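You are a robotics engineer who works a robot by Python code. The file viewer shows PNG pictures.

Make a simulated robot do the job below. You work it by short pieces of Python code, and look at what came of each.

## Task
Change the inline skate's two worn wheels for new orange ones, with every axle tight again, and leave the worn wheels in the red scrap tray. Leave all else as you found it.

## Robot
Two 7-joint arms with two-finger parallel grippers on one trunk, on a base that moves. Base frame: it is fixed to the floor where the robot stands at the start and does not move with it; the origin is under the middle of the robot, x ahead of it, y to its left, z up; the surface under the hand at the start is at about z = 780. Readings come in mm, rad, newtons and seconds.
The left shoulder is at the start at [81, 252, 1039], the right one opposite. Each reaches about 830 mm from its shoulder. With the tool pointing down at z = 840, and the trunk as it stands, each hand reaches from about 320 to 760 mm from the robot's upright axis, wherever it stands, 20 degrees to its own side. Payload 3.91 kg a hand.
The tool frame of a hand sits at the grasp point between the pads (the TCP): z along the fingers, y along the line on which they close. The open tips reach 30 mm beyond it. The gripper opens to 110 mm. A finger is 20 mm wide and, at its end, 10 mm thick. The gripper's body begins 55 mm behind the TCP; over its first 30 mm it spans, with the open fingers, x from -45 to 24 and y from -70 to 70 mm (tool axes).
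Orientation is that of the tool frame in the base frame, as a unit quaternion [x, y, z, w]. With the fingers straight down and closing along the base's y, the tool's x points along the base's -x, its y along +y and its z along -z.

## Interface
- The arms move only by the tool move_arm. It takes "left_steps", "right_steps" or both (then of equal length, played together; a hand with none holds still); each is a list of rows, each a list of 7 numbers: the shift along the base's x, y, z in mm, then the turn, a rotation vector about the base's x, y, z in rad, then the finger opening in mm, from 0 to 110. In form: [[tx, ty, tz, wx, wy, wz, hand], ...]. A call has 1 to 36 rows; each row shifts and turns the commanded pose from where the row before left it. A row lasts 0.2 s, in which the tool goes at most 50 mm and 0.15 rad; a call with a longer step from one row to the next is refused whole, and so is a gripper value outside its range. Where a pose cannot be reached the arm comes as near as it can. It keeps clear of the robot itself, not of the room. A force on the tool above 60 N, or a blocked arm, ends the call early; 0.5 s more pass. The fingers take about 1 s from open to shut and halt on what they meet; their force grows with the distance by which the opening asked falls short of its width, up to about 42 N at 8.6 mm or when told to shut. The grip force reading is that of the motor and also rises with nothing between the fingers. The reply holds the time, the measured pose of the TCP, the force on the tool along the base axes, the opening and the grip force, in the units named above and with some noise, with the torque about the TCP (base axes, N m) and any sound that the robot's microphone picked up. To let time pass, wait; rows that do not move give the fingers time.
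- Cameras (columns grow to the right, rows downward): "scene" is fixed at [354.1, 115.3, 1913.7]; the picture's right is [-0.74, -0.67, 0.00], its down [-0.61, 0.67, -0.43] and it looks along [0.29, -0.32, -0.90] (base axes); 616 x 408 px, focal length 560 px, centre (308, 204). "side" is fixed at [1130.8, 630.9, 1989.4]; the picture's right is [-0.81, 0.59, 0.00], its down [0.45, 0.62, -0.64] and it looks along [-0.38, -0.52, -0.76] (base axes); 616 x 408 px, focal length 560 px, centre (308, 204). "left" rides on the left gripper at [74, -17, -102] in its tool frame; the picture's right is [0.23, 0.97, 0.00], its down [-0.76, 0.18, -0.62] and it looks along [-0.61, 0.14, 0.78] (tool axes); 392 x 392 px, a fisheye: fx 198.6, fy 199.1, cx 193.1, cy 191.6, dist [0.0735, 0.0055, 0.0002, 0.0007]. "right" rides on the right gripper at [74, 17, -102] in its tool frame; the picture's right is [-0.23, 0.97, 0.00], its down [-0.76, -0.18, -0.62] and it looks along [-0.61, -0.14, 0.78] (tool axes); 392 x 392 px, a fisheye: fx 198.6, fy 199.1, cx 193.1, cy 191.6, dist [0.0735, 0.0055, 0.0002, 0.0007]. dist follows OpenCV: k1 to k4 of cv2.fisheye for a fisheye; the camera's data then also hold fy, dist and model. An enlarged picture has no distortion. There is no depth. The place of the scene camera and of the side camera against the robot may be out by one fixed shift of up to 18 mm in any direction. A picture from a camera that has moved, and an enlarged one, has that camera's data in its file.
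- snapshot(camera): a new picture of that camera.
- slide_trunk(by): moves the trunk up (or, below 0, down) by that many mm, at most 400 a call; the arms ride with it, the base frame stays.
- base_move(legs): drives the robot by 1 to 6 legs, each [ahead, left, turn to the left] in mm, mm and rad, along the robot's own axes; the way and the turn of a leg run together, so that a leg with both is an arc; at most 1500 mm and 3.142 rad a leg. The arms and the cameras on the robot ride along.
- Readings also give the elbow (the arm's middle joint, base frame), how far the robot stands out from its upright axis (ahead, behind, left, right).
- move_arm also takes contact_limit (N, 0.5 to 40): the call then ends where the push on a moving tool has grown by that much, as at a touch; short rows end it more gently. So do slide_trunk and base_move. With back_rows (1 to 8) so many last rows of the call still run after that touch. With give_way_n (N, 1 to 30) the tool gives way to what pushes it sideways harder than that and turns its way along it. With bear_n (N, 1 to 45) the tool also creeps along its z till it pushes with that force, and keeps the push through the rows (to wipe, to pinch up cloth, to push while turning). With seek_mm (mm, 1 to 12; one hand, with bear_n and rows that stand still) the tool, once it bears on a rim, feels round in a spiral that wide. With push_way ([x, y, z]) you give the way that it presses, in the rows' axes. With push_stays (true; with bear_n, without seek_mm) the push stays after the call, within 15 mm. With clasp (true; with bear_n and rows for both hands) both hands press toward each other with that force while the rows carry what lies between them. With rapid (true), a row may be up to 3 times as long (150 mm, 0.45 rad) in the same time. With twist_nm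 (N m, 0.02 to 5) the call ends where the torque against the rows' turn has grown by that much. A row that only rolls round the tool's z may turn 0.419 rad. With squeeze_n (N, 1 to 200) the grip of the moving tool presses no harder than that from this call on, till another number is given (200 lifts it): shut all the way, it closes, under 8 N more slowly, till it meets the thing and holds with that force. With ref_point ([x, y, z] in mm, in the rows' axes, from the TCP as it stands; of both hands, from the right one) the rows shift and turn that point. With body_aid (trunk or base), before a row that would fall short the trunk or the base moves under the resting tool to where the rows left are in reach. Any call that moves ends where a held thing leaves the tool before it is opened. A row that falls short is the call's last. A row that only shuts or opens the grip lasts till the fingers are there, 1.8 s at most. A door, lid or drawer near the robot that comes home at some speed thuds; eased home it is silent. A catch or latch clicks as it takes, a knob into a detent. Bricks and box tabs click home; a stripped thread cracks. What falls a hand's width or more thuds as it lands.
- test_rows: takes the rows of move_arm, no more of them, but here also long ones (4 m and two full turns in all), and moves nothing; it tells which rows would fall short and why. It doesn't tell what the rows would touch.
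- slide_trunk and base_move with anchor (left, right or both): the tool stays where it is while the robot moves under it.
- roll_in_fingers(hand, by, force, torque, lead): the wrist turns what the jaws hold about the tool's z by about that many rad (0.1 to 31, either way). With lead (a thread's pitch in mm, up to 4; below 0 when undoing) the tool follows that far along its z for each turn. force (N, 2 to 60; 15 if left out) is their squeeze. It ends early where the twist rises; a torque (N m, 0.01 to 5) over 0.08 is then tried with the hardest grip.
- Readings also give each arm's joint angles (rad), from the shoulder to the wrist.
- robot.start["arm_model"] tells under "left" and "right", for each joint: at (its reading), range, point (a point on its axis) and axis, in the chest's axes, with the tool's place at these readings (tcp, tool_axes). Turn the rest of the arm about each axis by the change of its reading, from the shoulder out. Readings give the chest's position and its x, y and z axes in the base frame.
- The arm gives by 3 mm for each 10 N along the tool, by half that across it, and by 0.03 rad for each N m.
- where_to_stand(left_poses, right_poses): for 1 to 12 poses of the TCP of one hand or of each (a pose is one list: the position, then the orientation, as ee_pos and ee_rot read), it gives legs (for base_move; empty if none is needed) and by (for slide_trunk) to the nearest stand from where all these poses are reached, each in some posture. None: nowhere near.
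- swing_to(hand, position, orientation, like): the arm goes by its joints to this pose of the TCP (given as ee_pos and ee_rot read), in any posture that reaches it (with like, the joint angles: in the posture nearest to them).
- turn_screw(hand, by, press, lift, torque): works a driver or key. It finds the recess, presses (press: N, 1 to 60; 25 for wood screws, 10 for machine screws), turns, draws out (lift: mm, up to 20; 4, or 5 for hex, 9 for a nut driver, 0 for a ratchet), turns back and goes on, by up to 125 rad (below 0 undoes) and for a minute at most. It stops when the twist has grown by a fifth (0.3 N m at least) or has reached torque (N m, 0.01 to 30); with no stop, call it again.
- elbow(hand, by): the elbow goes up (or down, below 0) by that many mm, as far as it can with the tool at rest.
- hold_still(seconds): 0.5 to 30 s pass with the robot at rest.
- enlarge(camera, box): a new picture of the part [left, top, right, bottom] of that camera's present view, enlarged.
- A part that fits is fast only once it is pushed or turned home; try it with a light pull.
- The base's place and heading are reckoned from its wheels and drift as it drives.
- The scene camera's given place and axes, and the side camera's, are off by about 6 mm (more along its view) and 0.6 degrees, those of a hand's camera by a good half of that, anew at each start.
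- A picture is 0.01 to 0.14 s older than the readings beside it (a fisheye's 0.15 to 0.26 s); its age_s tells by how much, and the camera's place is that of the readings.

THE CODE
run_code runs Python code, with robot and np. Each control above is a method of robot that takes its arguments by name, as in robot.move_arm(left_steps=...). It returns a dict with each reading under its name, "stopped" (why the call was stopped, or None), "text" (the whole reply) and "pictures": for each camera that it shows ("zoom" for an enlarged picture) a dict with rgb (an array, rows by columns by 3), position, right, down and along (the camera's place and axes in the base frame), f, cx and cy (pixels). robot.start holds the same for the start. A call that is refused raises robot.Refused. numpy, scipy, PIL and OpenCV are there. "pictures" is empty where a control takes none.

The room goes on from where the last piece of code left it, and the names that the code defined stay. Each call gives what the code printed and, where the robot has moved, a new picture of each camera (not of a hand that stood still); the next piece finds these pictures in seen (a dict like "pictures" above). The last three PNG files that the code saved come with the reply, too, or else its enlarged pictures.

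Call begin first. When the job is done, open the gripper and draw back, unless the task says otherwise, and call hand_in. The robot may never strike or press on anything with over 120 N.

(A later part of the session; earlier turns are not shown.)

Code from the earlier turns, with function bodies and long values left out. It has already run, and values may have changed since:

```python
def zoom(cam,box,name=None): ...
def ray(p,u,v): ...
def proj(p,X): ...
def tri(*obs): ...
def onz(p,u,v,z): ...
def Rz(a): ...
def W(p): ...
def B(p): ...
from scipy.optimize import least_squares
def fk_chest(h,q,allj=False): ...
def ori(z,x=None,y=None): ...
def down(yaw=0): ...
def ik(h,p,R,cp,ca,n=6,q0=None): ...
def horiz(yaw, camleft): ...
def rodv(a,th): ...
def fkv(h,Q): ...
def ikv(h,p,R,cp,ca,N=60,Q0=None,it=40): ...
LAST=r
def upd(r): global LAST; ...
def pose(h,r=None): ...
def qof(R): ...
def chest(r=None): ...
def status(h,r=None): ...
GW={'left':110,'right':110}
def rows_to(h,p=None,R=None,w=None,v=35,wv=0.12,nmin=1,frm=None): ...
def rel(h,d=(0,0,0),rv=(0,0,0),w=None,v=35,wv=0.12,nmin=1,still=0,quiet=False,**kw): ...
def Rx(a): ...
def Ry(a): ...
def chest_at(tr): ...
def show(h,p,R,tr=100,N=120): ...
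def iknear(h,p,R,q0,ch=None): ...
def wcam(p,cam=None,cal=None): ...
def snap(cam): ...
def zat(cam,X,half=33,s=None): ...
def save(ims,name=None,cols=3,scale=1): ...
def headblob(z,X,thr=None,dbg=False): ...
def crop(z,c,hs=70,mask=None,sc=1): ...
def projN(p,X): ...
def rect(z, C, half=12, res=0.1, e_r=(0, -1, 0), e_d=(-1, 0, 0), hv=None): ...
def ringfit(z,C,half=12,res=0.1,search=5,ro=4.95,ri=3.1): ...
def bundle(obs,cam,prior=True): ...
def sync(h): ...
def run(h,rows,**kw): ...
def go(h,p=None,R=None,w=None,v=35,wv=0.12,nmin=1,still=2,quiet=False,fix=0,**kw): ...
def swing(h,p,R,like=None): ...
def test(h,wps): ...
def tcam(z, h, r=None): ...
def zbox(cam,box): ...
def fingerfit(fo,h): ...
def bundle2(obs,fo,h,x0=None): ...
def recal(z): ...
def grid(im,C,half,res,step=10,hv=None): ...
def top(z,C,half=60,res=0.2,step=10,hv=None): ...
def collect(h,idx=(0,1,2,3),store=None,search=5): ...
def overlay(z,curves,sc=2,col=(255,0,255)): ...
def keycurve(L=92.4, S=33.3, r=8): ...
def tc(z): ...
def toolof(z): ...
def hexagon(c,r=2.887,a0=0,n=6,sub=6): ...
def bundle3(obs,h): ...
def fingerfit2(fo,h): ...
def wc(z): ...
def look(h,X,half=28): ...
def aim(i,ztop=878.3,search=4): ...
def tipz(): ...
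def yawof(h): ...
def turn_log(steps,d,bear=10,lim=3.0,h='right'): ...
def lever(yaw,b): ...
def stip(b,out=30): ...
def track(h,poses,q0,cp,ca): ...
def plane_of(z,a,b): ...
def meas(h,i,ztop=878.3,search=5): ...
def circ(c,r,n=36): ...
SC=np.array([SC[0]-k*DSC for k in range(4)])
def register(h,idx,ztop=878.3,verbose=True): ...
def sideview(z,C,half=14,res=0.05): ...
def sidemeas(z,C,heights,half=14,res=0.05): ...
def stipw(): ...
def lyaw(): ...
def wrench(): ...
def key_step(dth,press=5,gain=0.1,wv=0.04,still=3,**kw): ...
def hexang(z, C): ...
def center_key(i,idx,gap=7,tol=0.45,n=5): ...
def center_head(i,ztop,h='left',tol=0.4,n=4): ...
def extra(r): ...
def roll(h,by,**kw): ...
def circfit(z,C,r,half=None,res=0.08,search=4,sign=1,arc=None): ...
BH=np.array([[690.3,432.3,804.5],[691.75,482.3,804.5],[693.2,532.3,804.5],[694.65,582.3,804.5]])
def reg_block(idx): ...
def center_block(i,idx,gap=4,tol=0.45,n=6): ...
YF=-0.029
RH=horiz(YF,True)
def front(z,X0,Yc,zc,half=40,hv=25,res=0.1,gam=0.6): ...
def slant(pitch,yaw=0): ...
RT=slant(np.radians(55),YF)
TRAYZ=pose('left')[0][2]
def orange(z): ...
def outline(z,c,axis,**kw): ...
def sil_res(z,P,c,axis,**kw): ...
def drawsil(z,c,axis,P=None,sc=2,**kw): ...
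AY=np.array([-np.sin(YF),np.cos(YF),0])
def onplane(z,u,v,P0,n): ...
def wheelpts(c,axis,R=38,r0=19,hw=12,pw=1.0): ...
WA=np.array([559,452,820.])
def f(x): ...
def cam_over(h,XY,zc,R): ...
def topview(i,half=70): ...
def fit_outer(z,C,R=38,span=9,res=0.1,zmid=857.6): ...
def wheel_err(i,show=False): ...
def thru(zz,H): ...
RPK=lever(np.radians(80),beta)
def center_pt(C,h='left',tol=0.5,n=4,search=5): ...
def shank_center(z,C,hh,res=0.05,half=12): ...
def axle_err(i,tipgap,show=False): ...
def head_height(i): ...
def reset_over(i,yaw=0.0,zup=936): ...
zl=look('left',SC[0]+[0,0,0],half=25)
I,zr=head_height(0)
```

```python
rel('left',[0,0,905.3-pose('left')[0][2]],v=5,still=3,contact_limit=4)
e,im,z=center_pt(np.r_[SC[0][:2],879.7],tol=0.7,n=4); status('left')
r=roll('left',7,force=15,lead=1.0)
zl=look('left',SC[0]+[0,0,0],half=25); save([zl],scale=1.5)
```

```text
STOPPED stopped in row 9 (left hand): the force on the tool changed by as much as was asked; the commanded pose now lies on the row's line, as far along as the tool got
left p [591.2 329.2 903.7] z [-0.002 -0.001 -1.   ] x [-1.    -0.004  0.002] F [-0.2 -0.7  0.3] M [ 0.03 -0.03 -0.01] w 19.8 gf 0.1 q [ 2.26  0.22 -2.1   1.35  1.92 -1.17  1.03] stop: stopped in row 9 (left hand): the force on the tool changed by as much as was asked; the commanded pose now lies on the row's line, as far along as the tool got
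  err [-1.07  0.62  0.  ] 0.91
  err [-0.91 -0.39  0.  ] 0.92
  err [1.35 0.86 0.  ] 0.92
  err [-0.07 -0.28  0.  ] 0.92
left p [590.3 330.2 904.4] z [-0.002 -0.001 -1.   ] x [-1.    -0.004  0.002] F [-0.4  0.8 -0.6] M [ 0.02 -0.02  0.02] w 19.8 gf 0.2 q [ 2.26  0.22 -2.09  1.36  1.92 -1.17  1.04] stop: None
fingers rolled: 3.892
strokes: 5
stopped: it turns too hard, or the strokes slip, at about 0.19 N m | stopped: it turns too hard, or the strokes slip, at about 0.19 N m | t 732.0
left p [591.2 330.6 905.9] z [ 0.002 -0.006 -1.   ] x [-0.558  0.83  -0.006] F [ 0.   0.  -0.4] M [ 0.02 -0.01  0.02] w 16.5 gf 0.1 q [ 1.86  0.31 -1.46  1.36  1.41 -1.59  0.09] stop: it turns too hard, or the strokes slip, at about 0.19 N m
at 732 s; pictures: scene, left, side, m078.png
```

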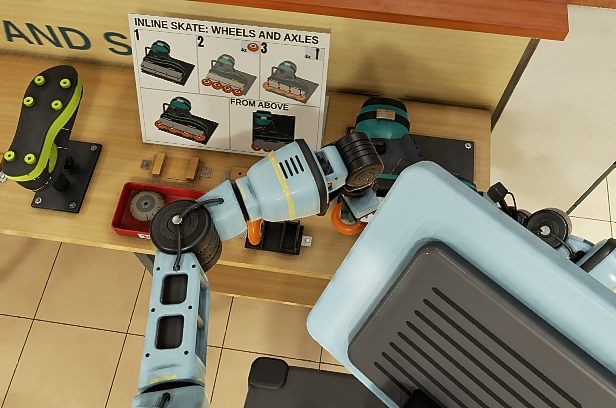

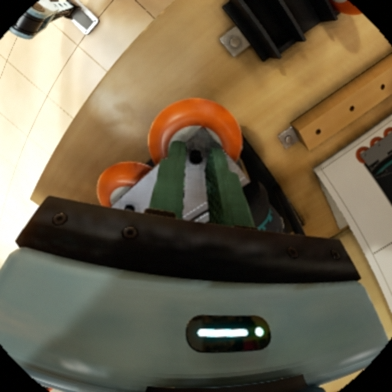

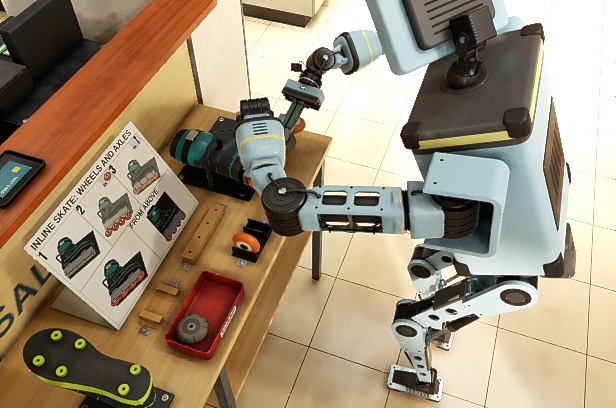

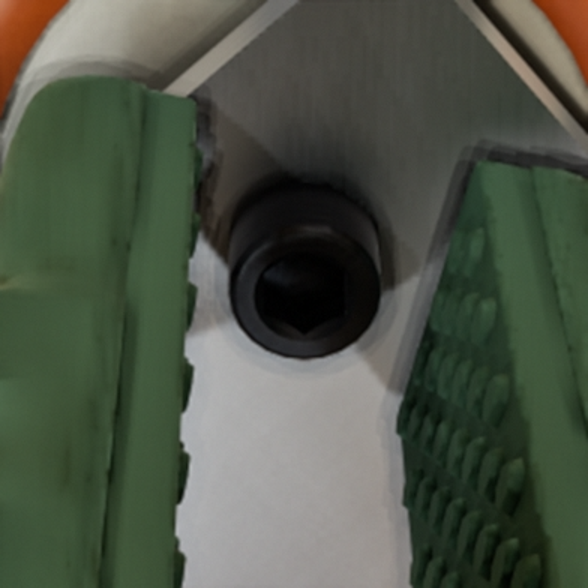

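```python
rel('left',[0,0,35],v=10,w=20,still=0,quiet=True)
go('right',[560,-10,950],RPK)
test('left',[([588,250,945],down(0)),(np.r_[SC[2][:2],936],down(0)),(np.r_[SC[2][:2],904],down(0))])
go('left',[588,250,945],down(0),wv=0.2,still=0,quiet=True)
reset_over(2)
e,im,z=center_pt(np.r_[SC[2][:2],879.4],tol=0.7,n=3)
save([im,z])
```

```text
right p [559.   -7.8 950.6] z [ 0.161  0.889 -0.429] x [0.087 0.421 0.903] F [-0.  -0.2 -0.7] M [ 0.03 -0.03  0.01] w 4.0 gf 41.9 q [ 1.42  1.06 -1.06  1.54 -0.77  1.05 -1.34] stop: None
every row is in reach
Traceback (most recent call last):
  File "code99", line 4, in <module>
    go('left',[588,250,945],down(0),wv=0.2,still=0,quiet=True)
    ~~^^^^^^^^^^^^^^^^^^^^^^^^^^^^^^^^^^^^^^^^^^^^^^^^^^^^^^^^
  File "code17", line 22, in go
    r=run(h,rows,**kw)
  File "code17", line 8, in run
    r=upd(robot.move_arm(**{h+'_steps':rr},**kw))
          ~~~~~~~~~~~~~~^^^^^^^^^^^^^^^^^^^^^^^^
Refused: row 1 steps farther than a row can; nothing moved
at 735 s; pictures: scene, right, left, side
```

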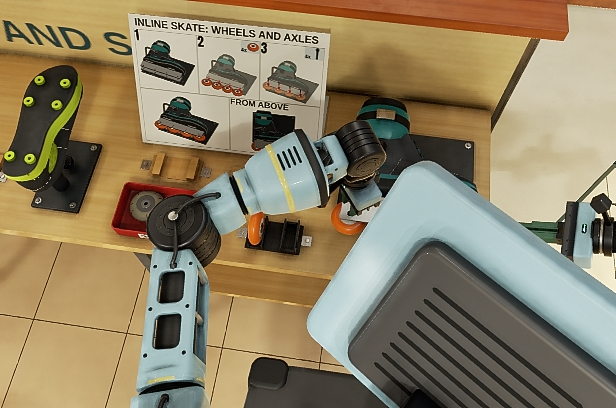

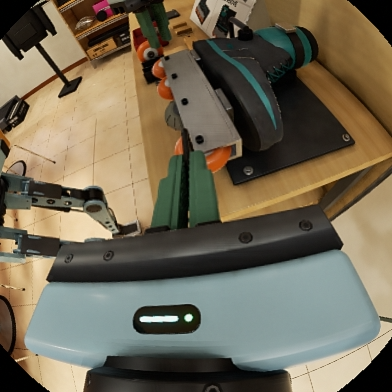

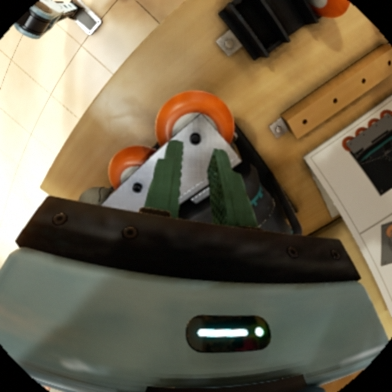

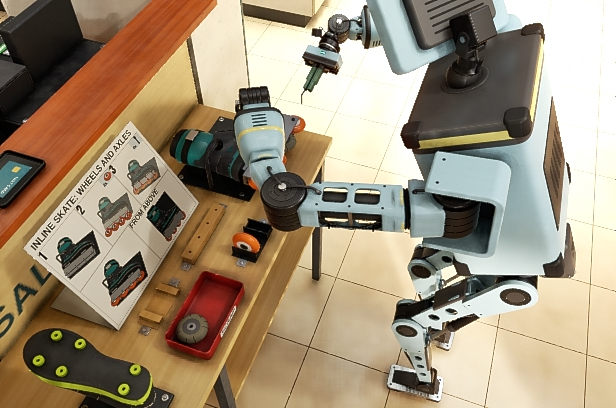

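```python
def reset_over(i,yaw=0.0,zup=936,el=120):
    rel('left',[0,0,zup-pose('left')[0][2]],v=10,w=20,still=0,quiet=True)
    y0=yawof('left')
    if abs(y0-yaw)>2.5: go('left',None,down((y0+yaw)/2),wv=0.15,still=0,quiet=True)
    go('left',np.r_[SC[i][:2],zup],down(yaw),wv=0.15,quiet=True)
    r=upd(robot.elbow(hand='left',by=el)); sync('left')
    go('left',np.r_[SC[i][:2],zup],down(yaw),still=3)
go('left',[588,250,945],down(0),still=0,quiet=True)
reset_over(2)
e,im,z=center_pt(np.r_[SC[2][:2],879.4],tol=0.7,n=3)
rel('left',[0,0,-24],v=8,still=2,quiet=True)
rel('left',[0,0,-11],v=0.8,still=2,contact_limit=3)
sync('left'); rel('left',[0,0,0.7],still=2)
e,im,z=center_pt(np.r_[SC[2][:2],879.4],tol=0.7,n=4); status('left')
save([im,z])
```

```text
left p [586.3 171.2 937.7] z [ 0.  0. -1.] x [-1.    -0.002  0.   ] F [-0.1  0.1 -0.3] M [-0.01  0.02  0.01] w 20.3 gf 0.0 q [ 2.19 -0.22 -1.99  0.86  2.   -1.35  1.02] stop: None
  err [-0.95 -0.29  0.  ] 0.94
  err [-0.32 -0.32  0.  ] 0.94
left p [586.3 171.2 904.3] z [ 0.  0. -1.] x [-1.  0.  0.] F [-0.6  0.9  2.1] M [-0.01 -0.04  0.02] w 20.3 gf 0.1 q [ 2.13 -0.23 -2.    0.85  1.96 -1.31  1.03] stop: None
left p [586.3 171.2 904.3] z [ 0.  0. -1.] x [-1.  0.  0.] F [ 0.  -0.1  2. ] M [-0.03 -0.03 -0.02] w 20.3 gf 0.0 q [ 2.13 -0.23 -2.    0.85  1.96 -1.31  1.03] stop: None
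  err [ 0.39 -0.42  0.  ] 0.95
left p [586.3 171.2 904.3] z [ 0.  0. -1.] x [-1.  0.  0.] F [ 0.  -0.1  2. ] M [-0.03 -0.03 -0.02] w 20.3 gf 0.0 q [ 2.13 -0.23 -2.    0.85  1.96 -1.31  1.03] stop: None
at 748 s; pictures: scene, left, side, m079.png
```

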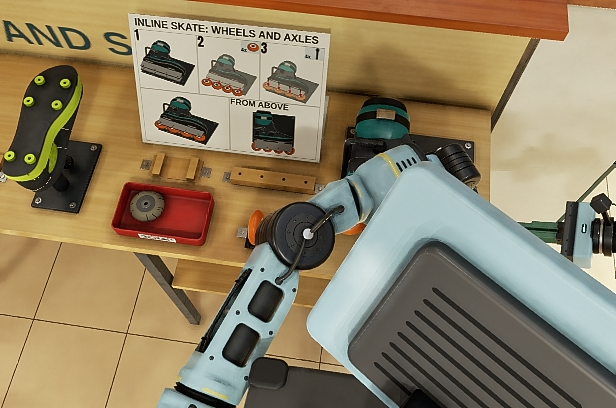

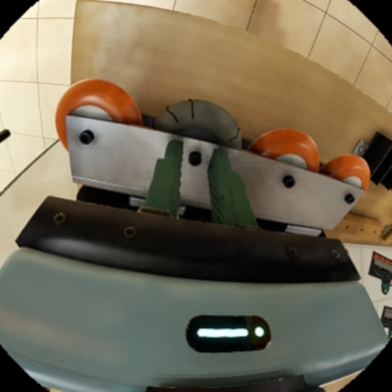

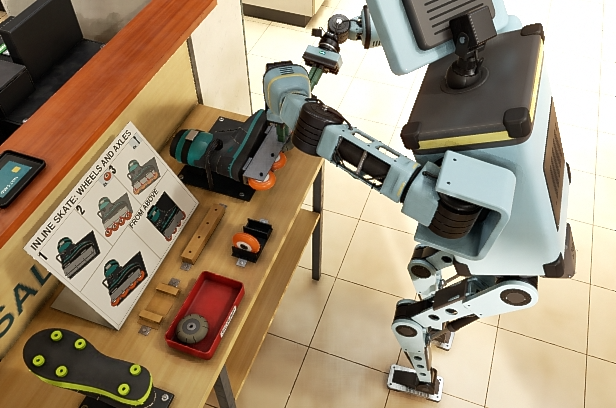

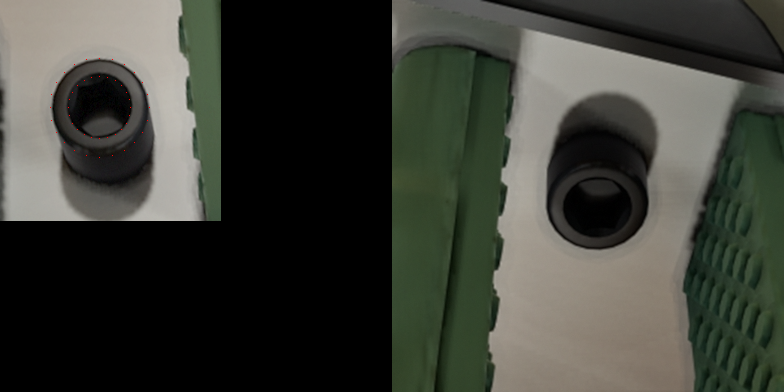

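```python
rel('left',[0,0,1.5],still=3)
tot=0
for b in range(2):
    r=roll('left',-9,force=15,lead=-1.0); tot+=r['fingers rolled']
    if r['stopped']: break
    zt=pose('left')[0][2]
    reset_over(2,zup=930,el=100)
    rel('left',[0,0,905+abs(tot)/6.283-pose('left')[0][2]],v=4,still=3,contact_limit=4,quiet=True)
    e,im,z=center_pt(np.r_[SC[2][:2],879.6+abs(tot)/6.283],tol=0.7,n=4); status('left')
zl=look('left',SC[2]+[0,0,3],half=25); save([zl],scale=1.5); print(tot)
```

```text
left p [586.  170.8 905.1] z [-0.002 -0.001 -1.   ] x [-1.     0.     0.002] F [-1.1  0.   0. ] M [ 0.04 -0.01  0.03] w 20.3 gf 0.0 q [ 2.13 -0.23 -2.    0.85  1.96 -1.31  1.03] stop: None
fingers rolled: -9.006
strokes: 4 | stopped: None | t 788.4
left p [584.9 171.8 906.8] z [-0.012  0.007 -1.   ] x [-0.916  0.401  0.014] F [-0.2 -0.5 -0.4] M [-0.    0.01 -0.02] w 15.8 gf 0.0 q [ 1.74 -0.24 -1.14  0.83  1.03 -1.74  0.57] stop: None
left p [586.7 170.4 930.5] z [-0.003  0.001 -1.   ] x [-1.     0.     0.003] F [-0.8 -0.9 -0.3] M [ 0.02  0.02 -0.01] w 19.7 gf 0.1 q [ 2.15 -0.21 -1.91  0.86  1.9  -1.38  1.04] stop: None
  err [-0.35  0.25  0.  ] 0.94
left p [587.9 170.1 905.5] z [-0.003  0.001 -1.   ] x [-1.     0.     0.003] F [-0.8 -0.1 -0.7] M [-0.02 -0.02  0.  ] w 19.7 gf 0.0 q [ 2.11 -0.22 -1.92  0.85  1.87 -1.35  1.04] stop: None
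fingers rolled: -9.006
strokes: 5 | stopped: None | t 836.1
left p [584.8 169.9 907.4] z [ 0.01   0.007 -1.   ] x [-0.918  0.396 -0.007] F [-0.2 -0.6 -0.5] M [-0.01  0.03 -0.03] w 16.6 gf 0.1 q [ 1.75 -0.22 -1.17  0.87  1.04 -1.73  0.6 ] stop: None
left p [586.6 169.7 930.9] z [ 0.002  0.001 -1.   ] x [-1.     0.002 -0.002] F [-0.3 -0.1  0.5] M [ 0.01 -0.01 -0.02] w 19.9 gf 0.1 q [ 2.13 -0.22 -1.92  0.85  1.9  -1.37  1.03] stop: None
  err [-1.01  1.25  0.  ] 0.94
  err [0.4  0.27 0.  ] 0.93
left p [585.7 170.6 908.6] z [ 0.002  0.001 -1.   ] x [-1.     0.002 -0.002] F [-0.9 -0.6  0.2] M [ 0.    0.04 -0.01] w 19.9 gf 0.0 q [ 2.09 -0.22 -1.93  0.84  1.87 -1.34  1.03] stop: None
-18.012
at 844 s; pictures: scene, left, side, m080.png
```

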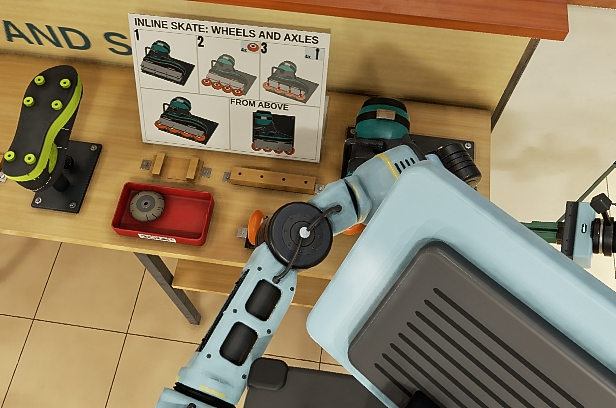

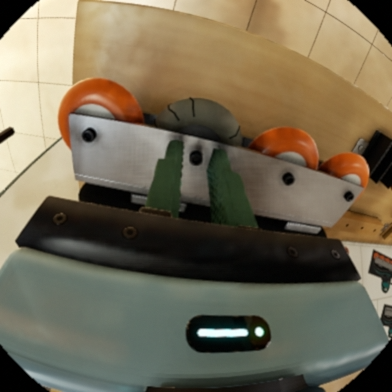

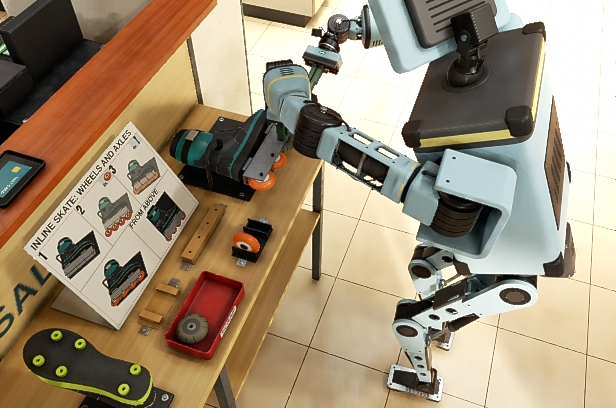

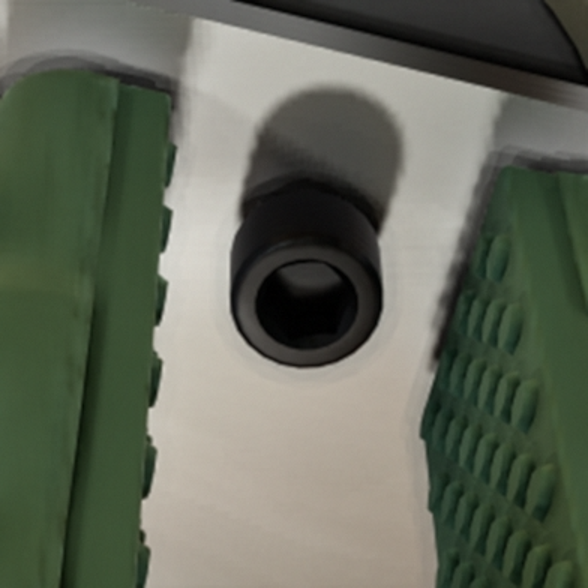

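```python
rel('left',[0,0,-1.5],still=3)
r=roll('left',-13,force=15,lead=-1.0)
zl=look('left',SC[2]+[0,0,5],half=25); zr=look('right',SC[2]+[0,0,5],half=18); save([zl,zr],scale=1.5)
```

```text
left p [587.  170.9 907.3] z [ 0.002  0.001 -1.   ] x [-1.     0.002 -0.002] F [-0.3 -0.5 -0.9] M [ 0.   -0.05  0.02] w 19.9 gf 0.1 q [ 2.08 -0.22 -1.93  0.84  1.87 -1.34  1.03] stop: None
fingers rolled: -7.854
strokes: 4
stopped: it has come off its thread and is still held | stopped: it has come off its thread and is still held | t 873.5
left p [587.3 171.4 914.1] z [-0.002 -0.001 -1.   ] x [ 0.007 -1.     0.001] F [ 0.3 -0.3 -0.5] M [-0.01 -0.02  0.  ] w 8.7 gf 16.2 q [ 1.72 -0.23 -1.13  0.85  1.02 -1.74  2.57] stop: it has come off its thread and is still held
at 873 s; pictures: scene, left, side, m081.png
```

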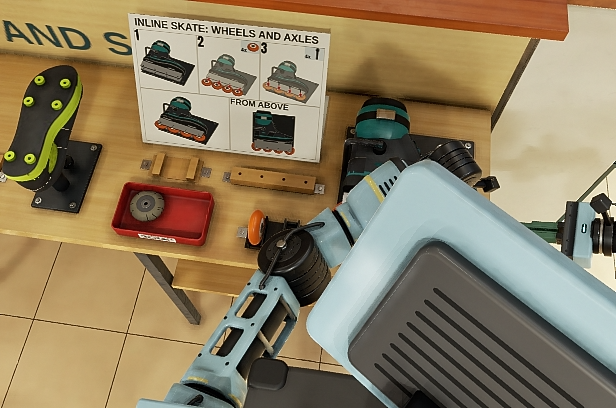

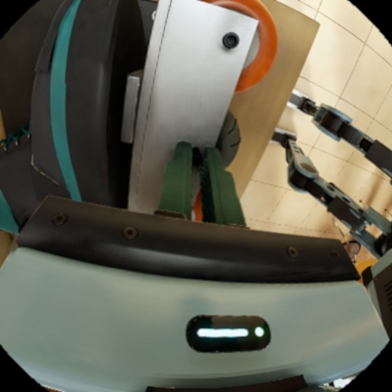

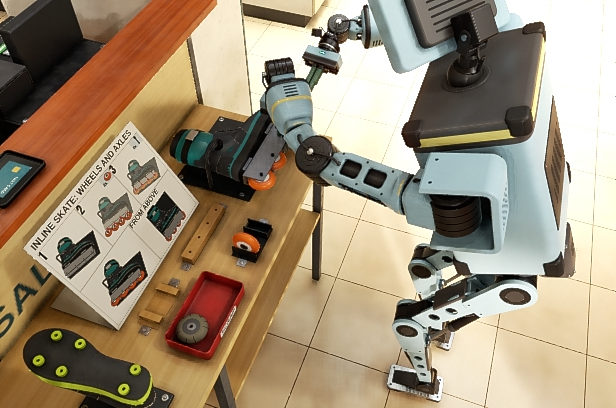

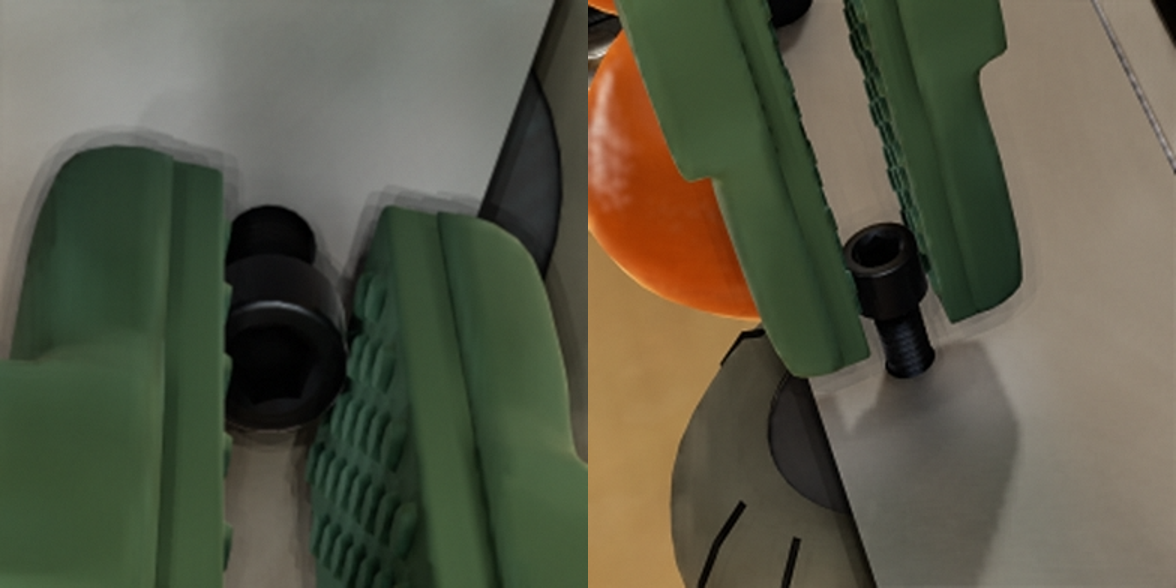

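```python
GW['left']=0
rel('left',[0,0,44],v=2,still=2,contact_limit=6,squeeze_n=22)
assert not LAST['stopped']
go('left',None,down(0),wv=0.15,still=3)
z=look('left',SC[2]+[0,0,15],half=33); zc=look('right',SC[2]+[0,0,20],half=28)
p,R=z['tp'],z['tR']
I=overlay(tc(z),[circ([0.7,0,63],2.9),circ([0.7,0,24],4.85)],col=(0,255,255)); I2,er=sideview(zc,SC[2]+[0,0,25],half=36,res=0.1)
save([I,I2]); print(er,p)
```

```text
left p [585.6 171.5 956.9] z [-0.002 -0.001 -1.   ] x [ 0.007 -1.     0.001] F [-0.9  0.   0.8] M [ 0.01  0.03 -0.01] w 8.4 gf 29.2 q [ 1.78 -0.23 -1.08  0.87  1.03 -1.81  2.58] stop: None
left p [585.7 171.  956.7] z [-0.004  0.003 -1.   ] x [-1.    -0.003  0.004] F [-0.4  0.1 -0.1] M [0.06 0.07 0.02] w 8.4 gf 29.3 q [ 1.84 -0.22 -1.2   0.86  1.16 -1.76  1.03] stop: None
[ 0.998 -0.065  0.   ] [585.743 170.978 956.7  ]
at 881 s; pictures: scene, left, side, m082.png
```

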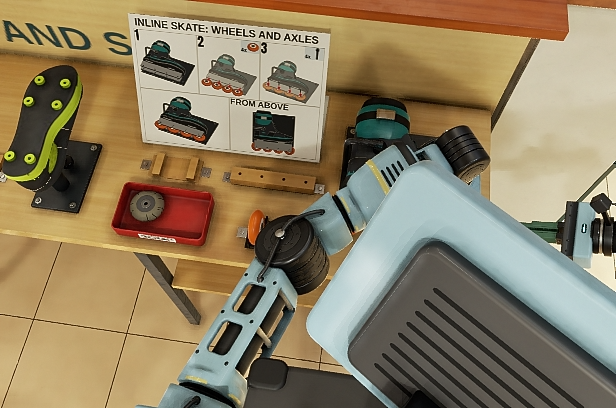

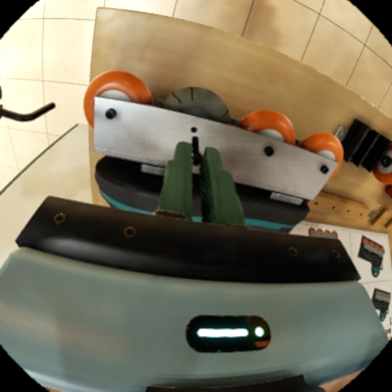

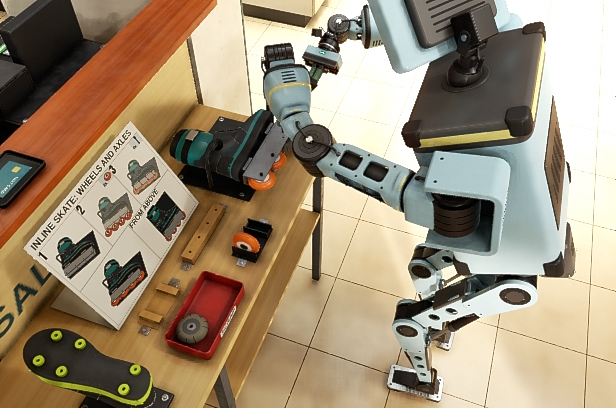

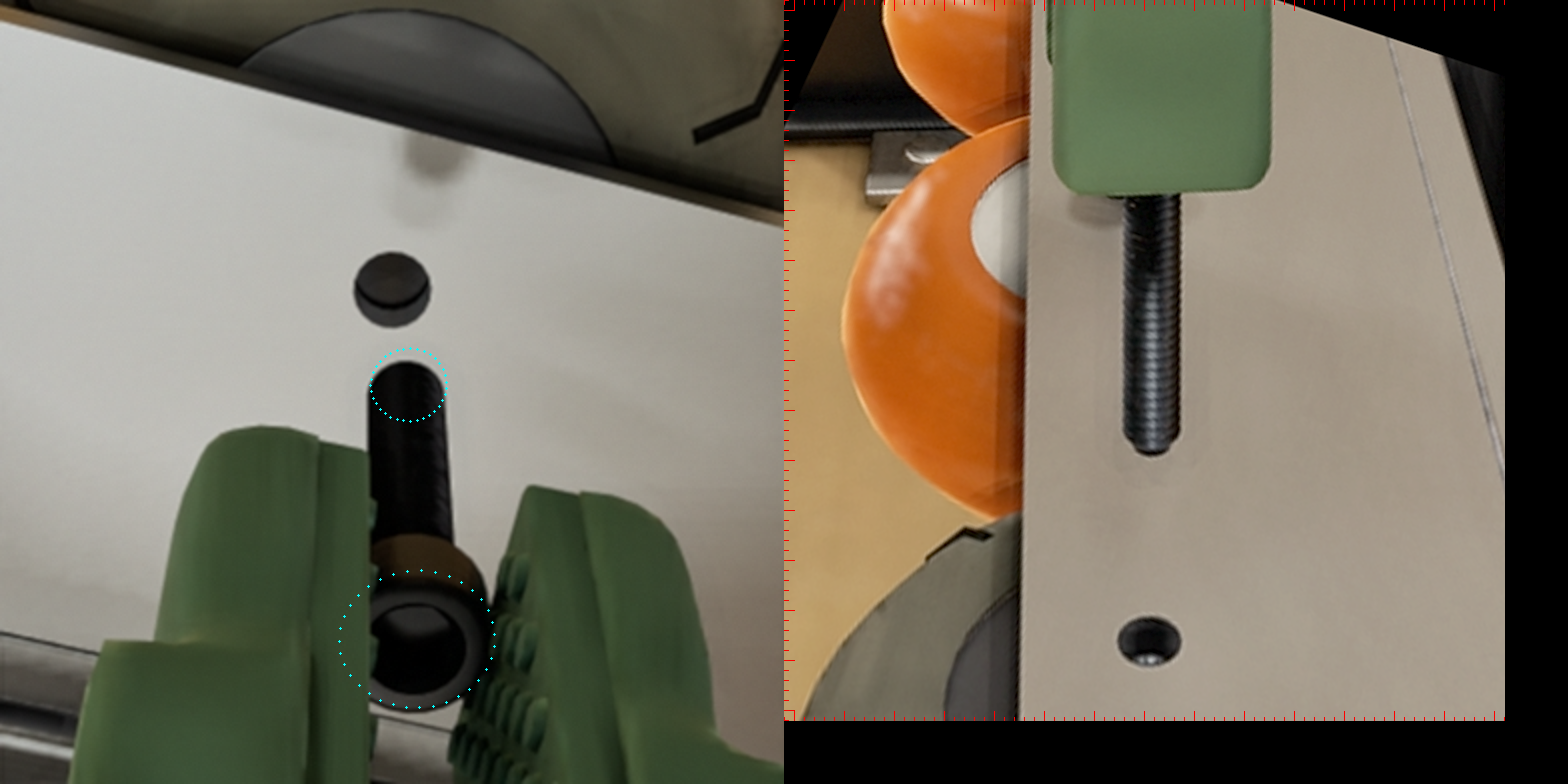

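```python
ATIP=np.array([0.6,-0.1,63.5])
go('left',[590,330,985],down(0),still=0,quiet=True)
go('left',[650,470,975],down(0),still=0,quiet=True)
go('left',BH[1]+[0.6,0,64+35],down(0),still=0,quiet=True)
go('left',BH[1]+[0.6,0,64+10],down(0),v=12,still=3)
e,ims=center_block(1,(0,2),tol=0.6)
z_before=pose('left')[0][2]
rel('left',[0,0,-10],v=1,still=0,contact_limit=3); print('sank',z_before-pose('left')[0][2])
if not LAST['stopped']:
    rel('left',[0,0,-22],v=1.5,still=0,contact_limit=3); print('sank',z_before-pose('left')[0][2])
z=look('left',BH[1]+[0,0,10],half=25); save([z])
```

```text
left p [690.2 482.6 879.3] z [-0.004  0.003 -1.   ] x [-1.    -0.004  0.004] F [ 0.3 -0.6 -0.6] M [ 0.05 -0.01  0.02] w 8.4 gf 29.6 q [ 1.78  0.36 -1.31  0.86  1.29 -1.56  0.51] stop: None
  shift [-1.61  0.37  1.53] err [ 0.67 -0.04 -5.77]
  shift [-0.64 -0.14  0.62] err [ 0.42 -0.16 -1.38]
left p [691.6 481.2 863.4] z [-0.004  0.003 -1.   ] x [-1.    -0.004  0.004] F [ 0.1  1.4 -0.2] M [ 0.03 -0.03  0.01] w 8.4 gf 29.0 q [ 1.76  0.34 -1.31  0.83  1.28 -1.53  0.49] stop: None
sank 10.600000000000023
STOPPED stopped in row 14 (left hand): the force on the tool changed by as much as was asked; the commanded pose now lies on the row's line, as far along as the tool got
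left p [692.4 481.6 845.5] z [-0.004  0.003 -1.   ] x [-1.    -0.004  0.004] F [ 0.4 -0.1 -0.6] M [ 0.02  0.01 -0.02] w 8.4 gf 29.1 q [ 1.74  0.33 -1.31  0.8   1.26 -1.5   0.48] stop: stopped in row 14 (left hand): the force on the tool changed by as much as was asked; the commanded pose now lies on the row's line, as far along as the tool got
sank 28.5
at 893 s; pictures: scene, left, side, m083.png
```

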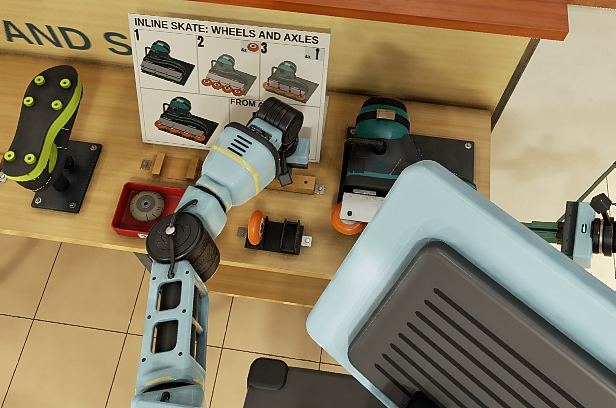

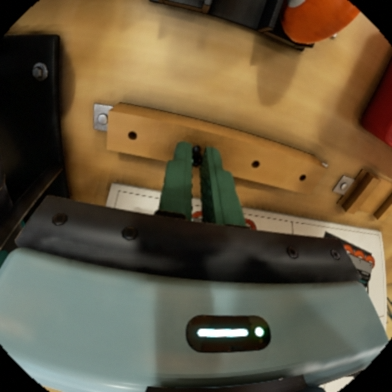

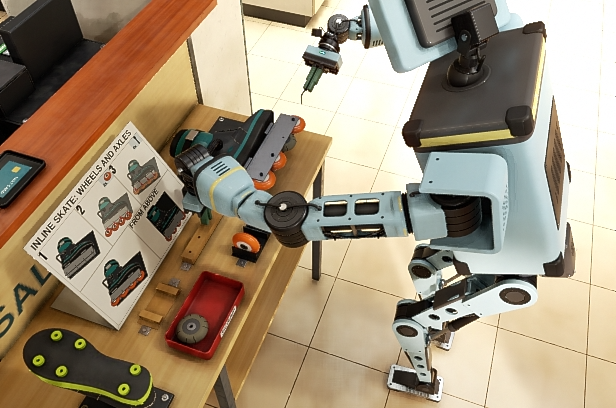

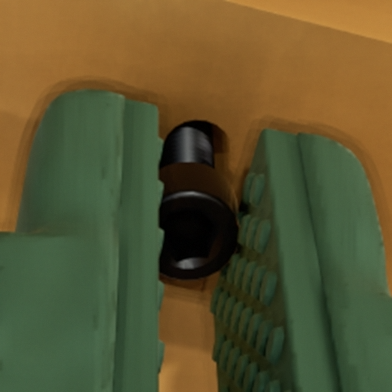

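```python
go('left',w=22,still=2); sync('left')
rel('left',[0,0,30],v=10,still=0,quiet=True)
go('left',[640,480,960],down(0),still=0,quiet=True)
wp=[([540,420,1000],down(0)),([520,360,960],horiz(-0.6,True)),([480,215,880],horiz(-0.4,True)),([487,173,858],RH),([540.5,171.3,858],RH)]
r=test('left',wp); assert 'every row' in r['text']
for p,R in wp[:3]: go('left',p,R,w=40,still=0,quiet=True)
go('left',*wp[3],still=3,fix=1); print(W(LAST['left_elbow']))
z=look('left',[573,165,857],half=55); save([front(z,573,160,857)])
```

```text
left p [692.4 481.6 845.5] z [-0.004  0.003 -1.   ] x [-1.    -0.004  0.004] F [0.3 0.9 0.4] M [-0.01 -0.02  0.03] w 21.3 gf 0.1 q [ 1.74  0.33 -1.31  0.8   1.26 -1.5   0.48] stop: None
every row is in reach
left p [487.  173.1 858.3] z [ 1.    -0.03  -0.003] x [0.03  1.    0.001] F [ 0.5 -0.5 -0.1] M [-0.01 -0.03  0.01] w 40.5 gf 0.0 q [ 1.41 -0.06 -1.92  1.58 -0.56 -1.82  0.26] stop: None
[356.344 467.65  948.4  ]
at 905 s; pictures: scene, left, side, m084.png
```

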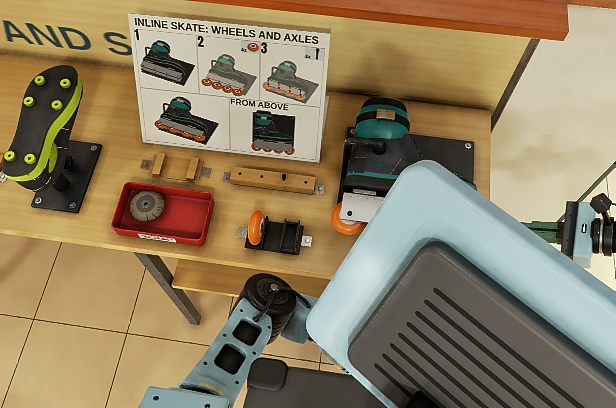

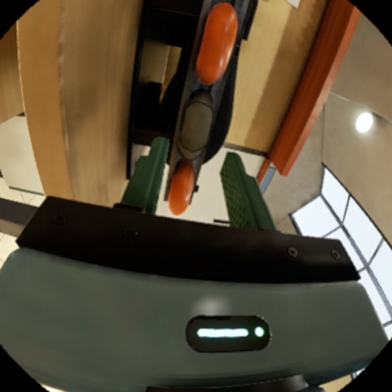

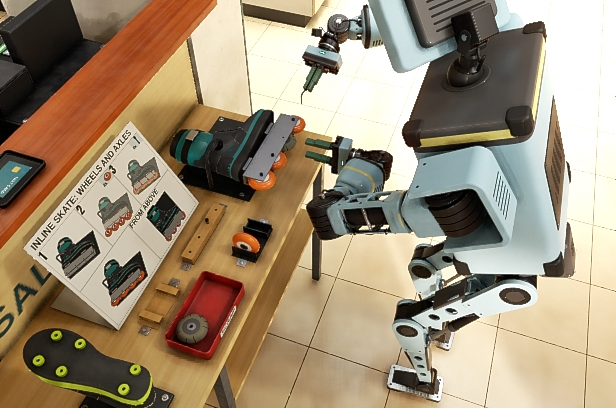

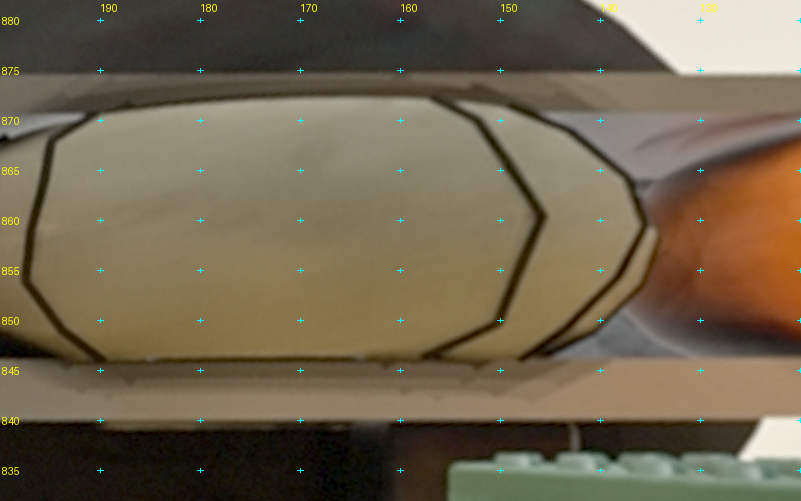

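```python
go('left',[520,172,858.2],RH,w=36,v=12,still=0,quiet=True)
go('left',[540.3,171.3,858.2],RH,w=36,v=4,still=3,contact_limit=4)
zr=look('right',[570,170,860],half=30)
go('left',w=0,still=3,squeeze_n=35)
assert 22<LAST['left_width']<25
ax=RH[:,2]
rel('left',-12*ax,v=2,still=2,contact_limit=10)
if not LAST['stopped']: rel('left',-68*ax,v=4,still=2,contact_limit=10)
zr2=look('right',[540,170,857],half=45); save([zr,zr2],scale=1.5)
```

```text
left p [538.9 171.9 857.7] z [ 1.    -0.03  -0.003] x [0.03  1.    0.001] F [ 0.1 -0.4  0.1] M [-0.01  0.02  0.04] w 35.5 gf 0.1 q [ 1.45 -0.06 -1.88  1.45 -0.52 -1.67  0.3 ] stop: None
left p [538.8 171.8 857.7] z [ 1.    -0.031 -0.002] x [0.031 1.    0.005] F [ 0.4 -0.   0.3] M [-0.01 -0.    0.02] w 23.6 gf 33.3 q [ 1.45 -0.06 -1.88  1.45 -0.52 -1.67  0.3 ] stop: None
left p [527.5 171.6 858. ] z [ 1.    -0.031 -0.002] x [0.031 1.    0.005] F [ 0.5 -0.3  0.6] M [ 0.02 -0.03  0.01] w 23.6 gf 33.2 q [ 1.44 -0.06 -1.89  1.48 -0.53 -1.7   0.29] stop: None
left p [459.4 174.6 857.6] z [ 1.    -0.028 -0.005] x [0.028 1.    0.003] F [ 0.4 -0.1  0.3] M [0.02 0.05 0.02] w 23.6 gf 33.4 q [ 1.28 -0.03 -1.84  1.63 -0.72 -1.82  0.14] stop: None
at 915 s; pictures: scene, left, side, m085.png
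```

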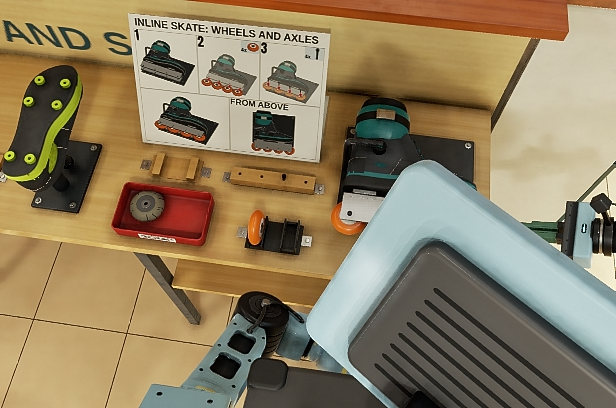

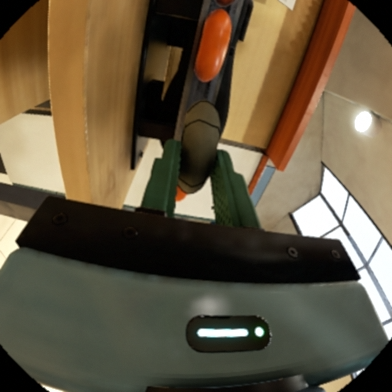

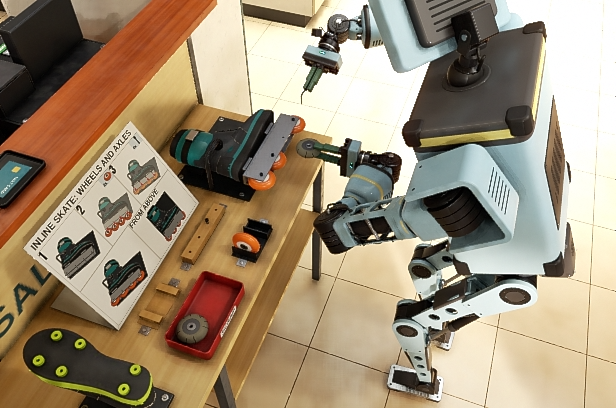

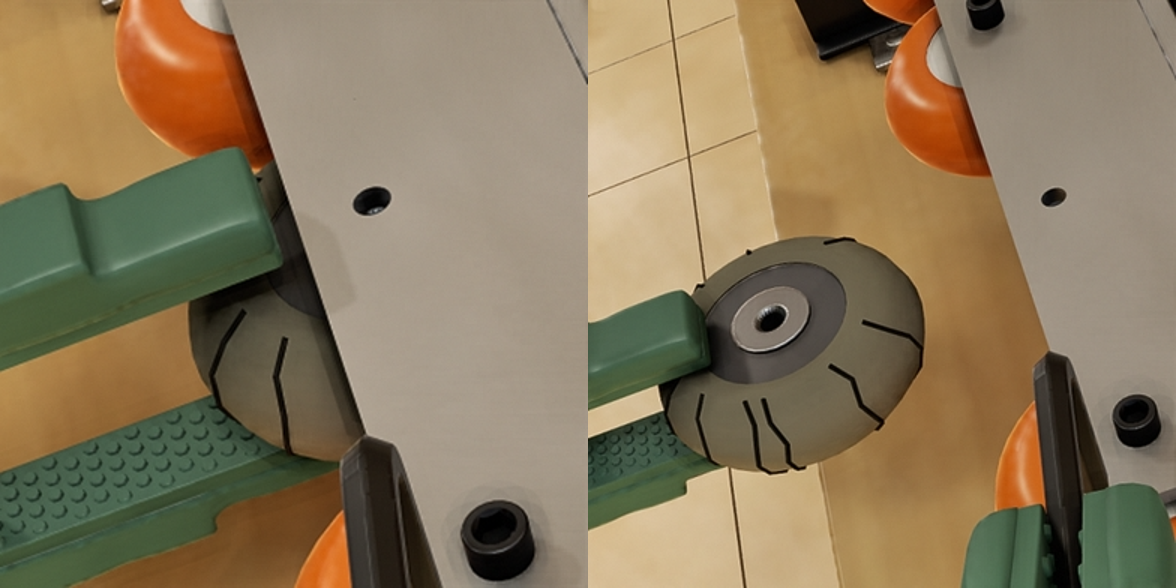

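```python
wp=[([460,200,950],horiz(-0.25,True)),([470,340,965],horiz(-0.25,True)),([520,560,985],slant(np.radians(30),-0.2)),([558,683,930],RT),([558,683,855],RT)]
r=test('left',wp); assert 'every row' in r['text']
for p,R in wp[:3]: go('left',p,R,v=28,still=0,quiet=True)
go('left',*wp[3],v=28); go('left',[558,683,870],RT,v=12,still=2,contact_limit=5)
rel('left',[0,0,-24],v=1.5,still=0,contact_limit=2.5)
assert abs(pose('left')[0][2]-TRAYZ)<6
go('left',w=38,still=3); sync('left')
rel('left',[-14,0,2],v=3,still=0,contact_limit=5)
rel('left',-RT[:,2]*35,v=4,still=2)
rel('left',[0,0,50],still=2)
zs=zoom('scene',[90,140,250,260]); z=look('left',[585,720,800],half=80); save([z,zs])
```

```text
every row is in reach
left p [555.8 685.5 929.9] z [ 0.571 -0.019 -0.82 ] x [0.034 0.999 0.   ] F [ 0.4 -0.1 -1.3] M [ 0.02  0.02 -0.02] w 23.6 gf 33.1 q [ 1.95  1.4  -1.69  1.99  1.07 -0.92 -0.81] stop: None
left p [554.9 685.1 868.8] z [ 0.574 -0.023 -0.819] x [ 0.033  0.999 -0.005] F [ 0.1 -0.1 -1.2] M [ 0.02  0.01 -0.01] w 23.6 gf 33.2 q [ 1.82  1.36 -1.73  1.94  0.93 -0.79 -0.71] stop: None
STOPPED stopped in row 12 (left hand): the force on the tool changed by as much as was asked; the commanded pose now lies on the row's line, as far along as the tool got
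left p [556.9 684.8 855.4] z [ 0.575 -0.023 -0.818] x [ 0.036  0.999 -0.002] F [0.9 0.  0.5] M [-0.03 -0.09  0.04] w 23.6 gf 32.9 q [ 1.79  1.34 -1.74  1.92  0.89 -0.76 -0.68] stop: stopped in row 12 (left hand): the force on the tool changed by as much as was asked; the commanded pose now lies on the row's line, as far along as the tool got
left p [557.  684.6 855.4] z [ 0.573 -0.015 -0.819] x [0.036 0.999 0.007] F [-0.4 -0.4 -0.2] M [-0.01 -0.02 -0.02] w 37.8 gf 0.2 q [ 1.79  1.34 -1.74  1.92  0.88 -0.77 -0.68] stop: None
left p [544.8 683.4 858.3] z [ 0.573 -0.015 -0.819] x [0.038 0.999 0.007] F [ 0.  -0.9  0.4] M [ 0.    0.02 -0.02] w 37.5 gf 0.1 q [ 1.78  1.38 -1.73  1.97  0.86 -0.78 -0.66] stop: None
left p [523.2 685.8 887.1] z [ 0.573 -0.014 -0.819] x [0.034 0.999 0.006] F [ 0.7 -1.1  0.2] M [ 0.01  0.01 -0.03] w 37.5 gf 0.0 q [ 1.81  1.46 -1.69  2.07  0.91 -0.84 -0.7 ] stop: None
left p [523.8 686.  936.7] z [ 0.573 -0.014 -0.819] x [0.034 0.999 0.006] F [-0.6  0.4  0.9] M [-0.01 -0.03  0.  ] w 37.5 gf 0.0 q [ 1.88  1.49 -1.61  2.12  1.04 -0.96 -0.79] stop: None
at 934 s; pictures: scene, left, side, m086.png
```

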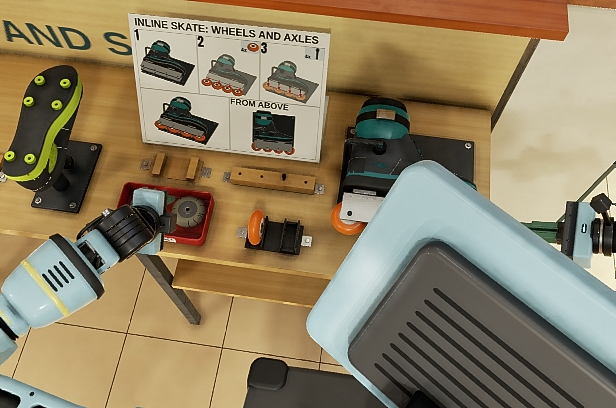

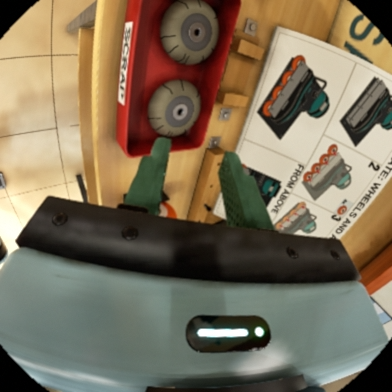

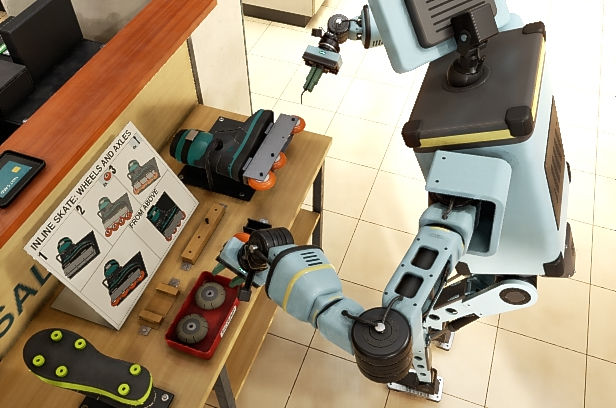

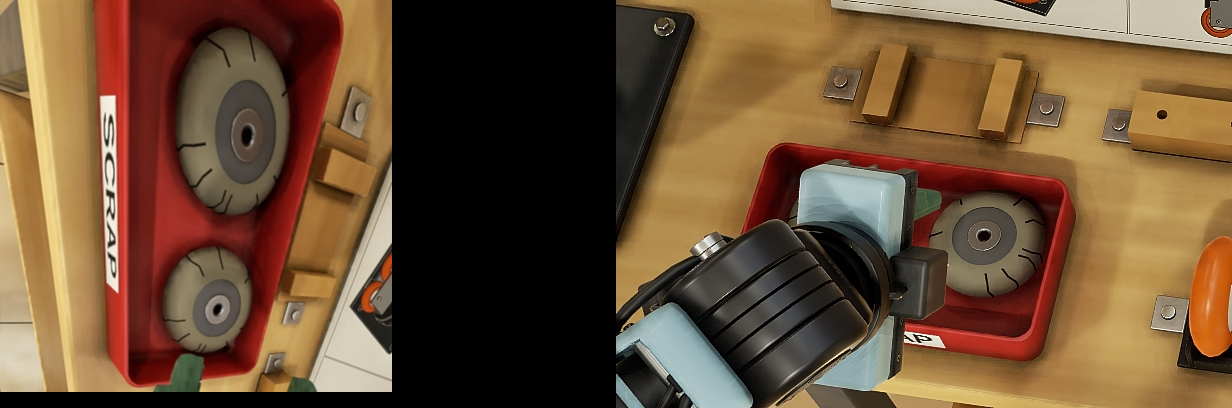

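```python
go('left',[540,600,980],down(-0.8),w=40,still=0,quiet=True)
WB=WA+70*AY
go('left',[WB[0],WB[1],930],down(YF),still=0,quiet=True)
go('left',[WB[0],WB[1],896],down(YF),v=12,still=3)
k5=look('left',WB,half=65)
P=outline(k5,WB,AY)
def f(x): return sil_res(k5,P,[x[0],x[1],820],AY,R=38,r0=21)
s=least_squares(f,WB[:2],loss='soft_l1',f_scale=2,diff_step=1e-4); print(s.x,k5['tp'])
save([drawsil(k5,np.r_[s.x,820],AY,P,R=38,r0=21)])
```

```text
left p [560.5 520.9 895.1] z [ 0.    -0.004 -1.   ] x [-1.     0.027 -0.   ] F [-0.8 -0.6  0.4] M [ 0.01  0.02 -0.01] w 39.5 gf 0.2 q [ 1.91  0.82 -1.6   1.68  1.49 -1.46  0.86] stop: None
[562.254 523.49 ] [560.518 520.943 895.1  ]
at 939 s; pictures: scene, left, side, m087.png
```

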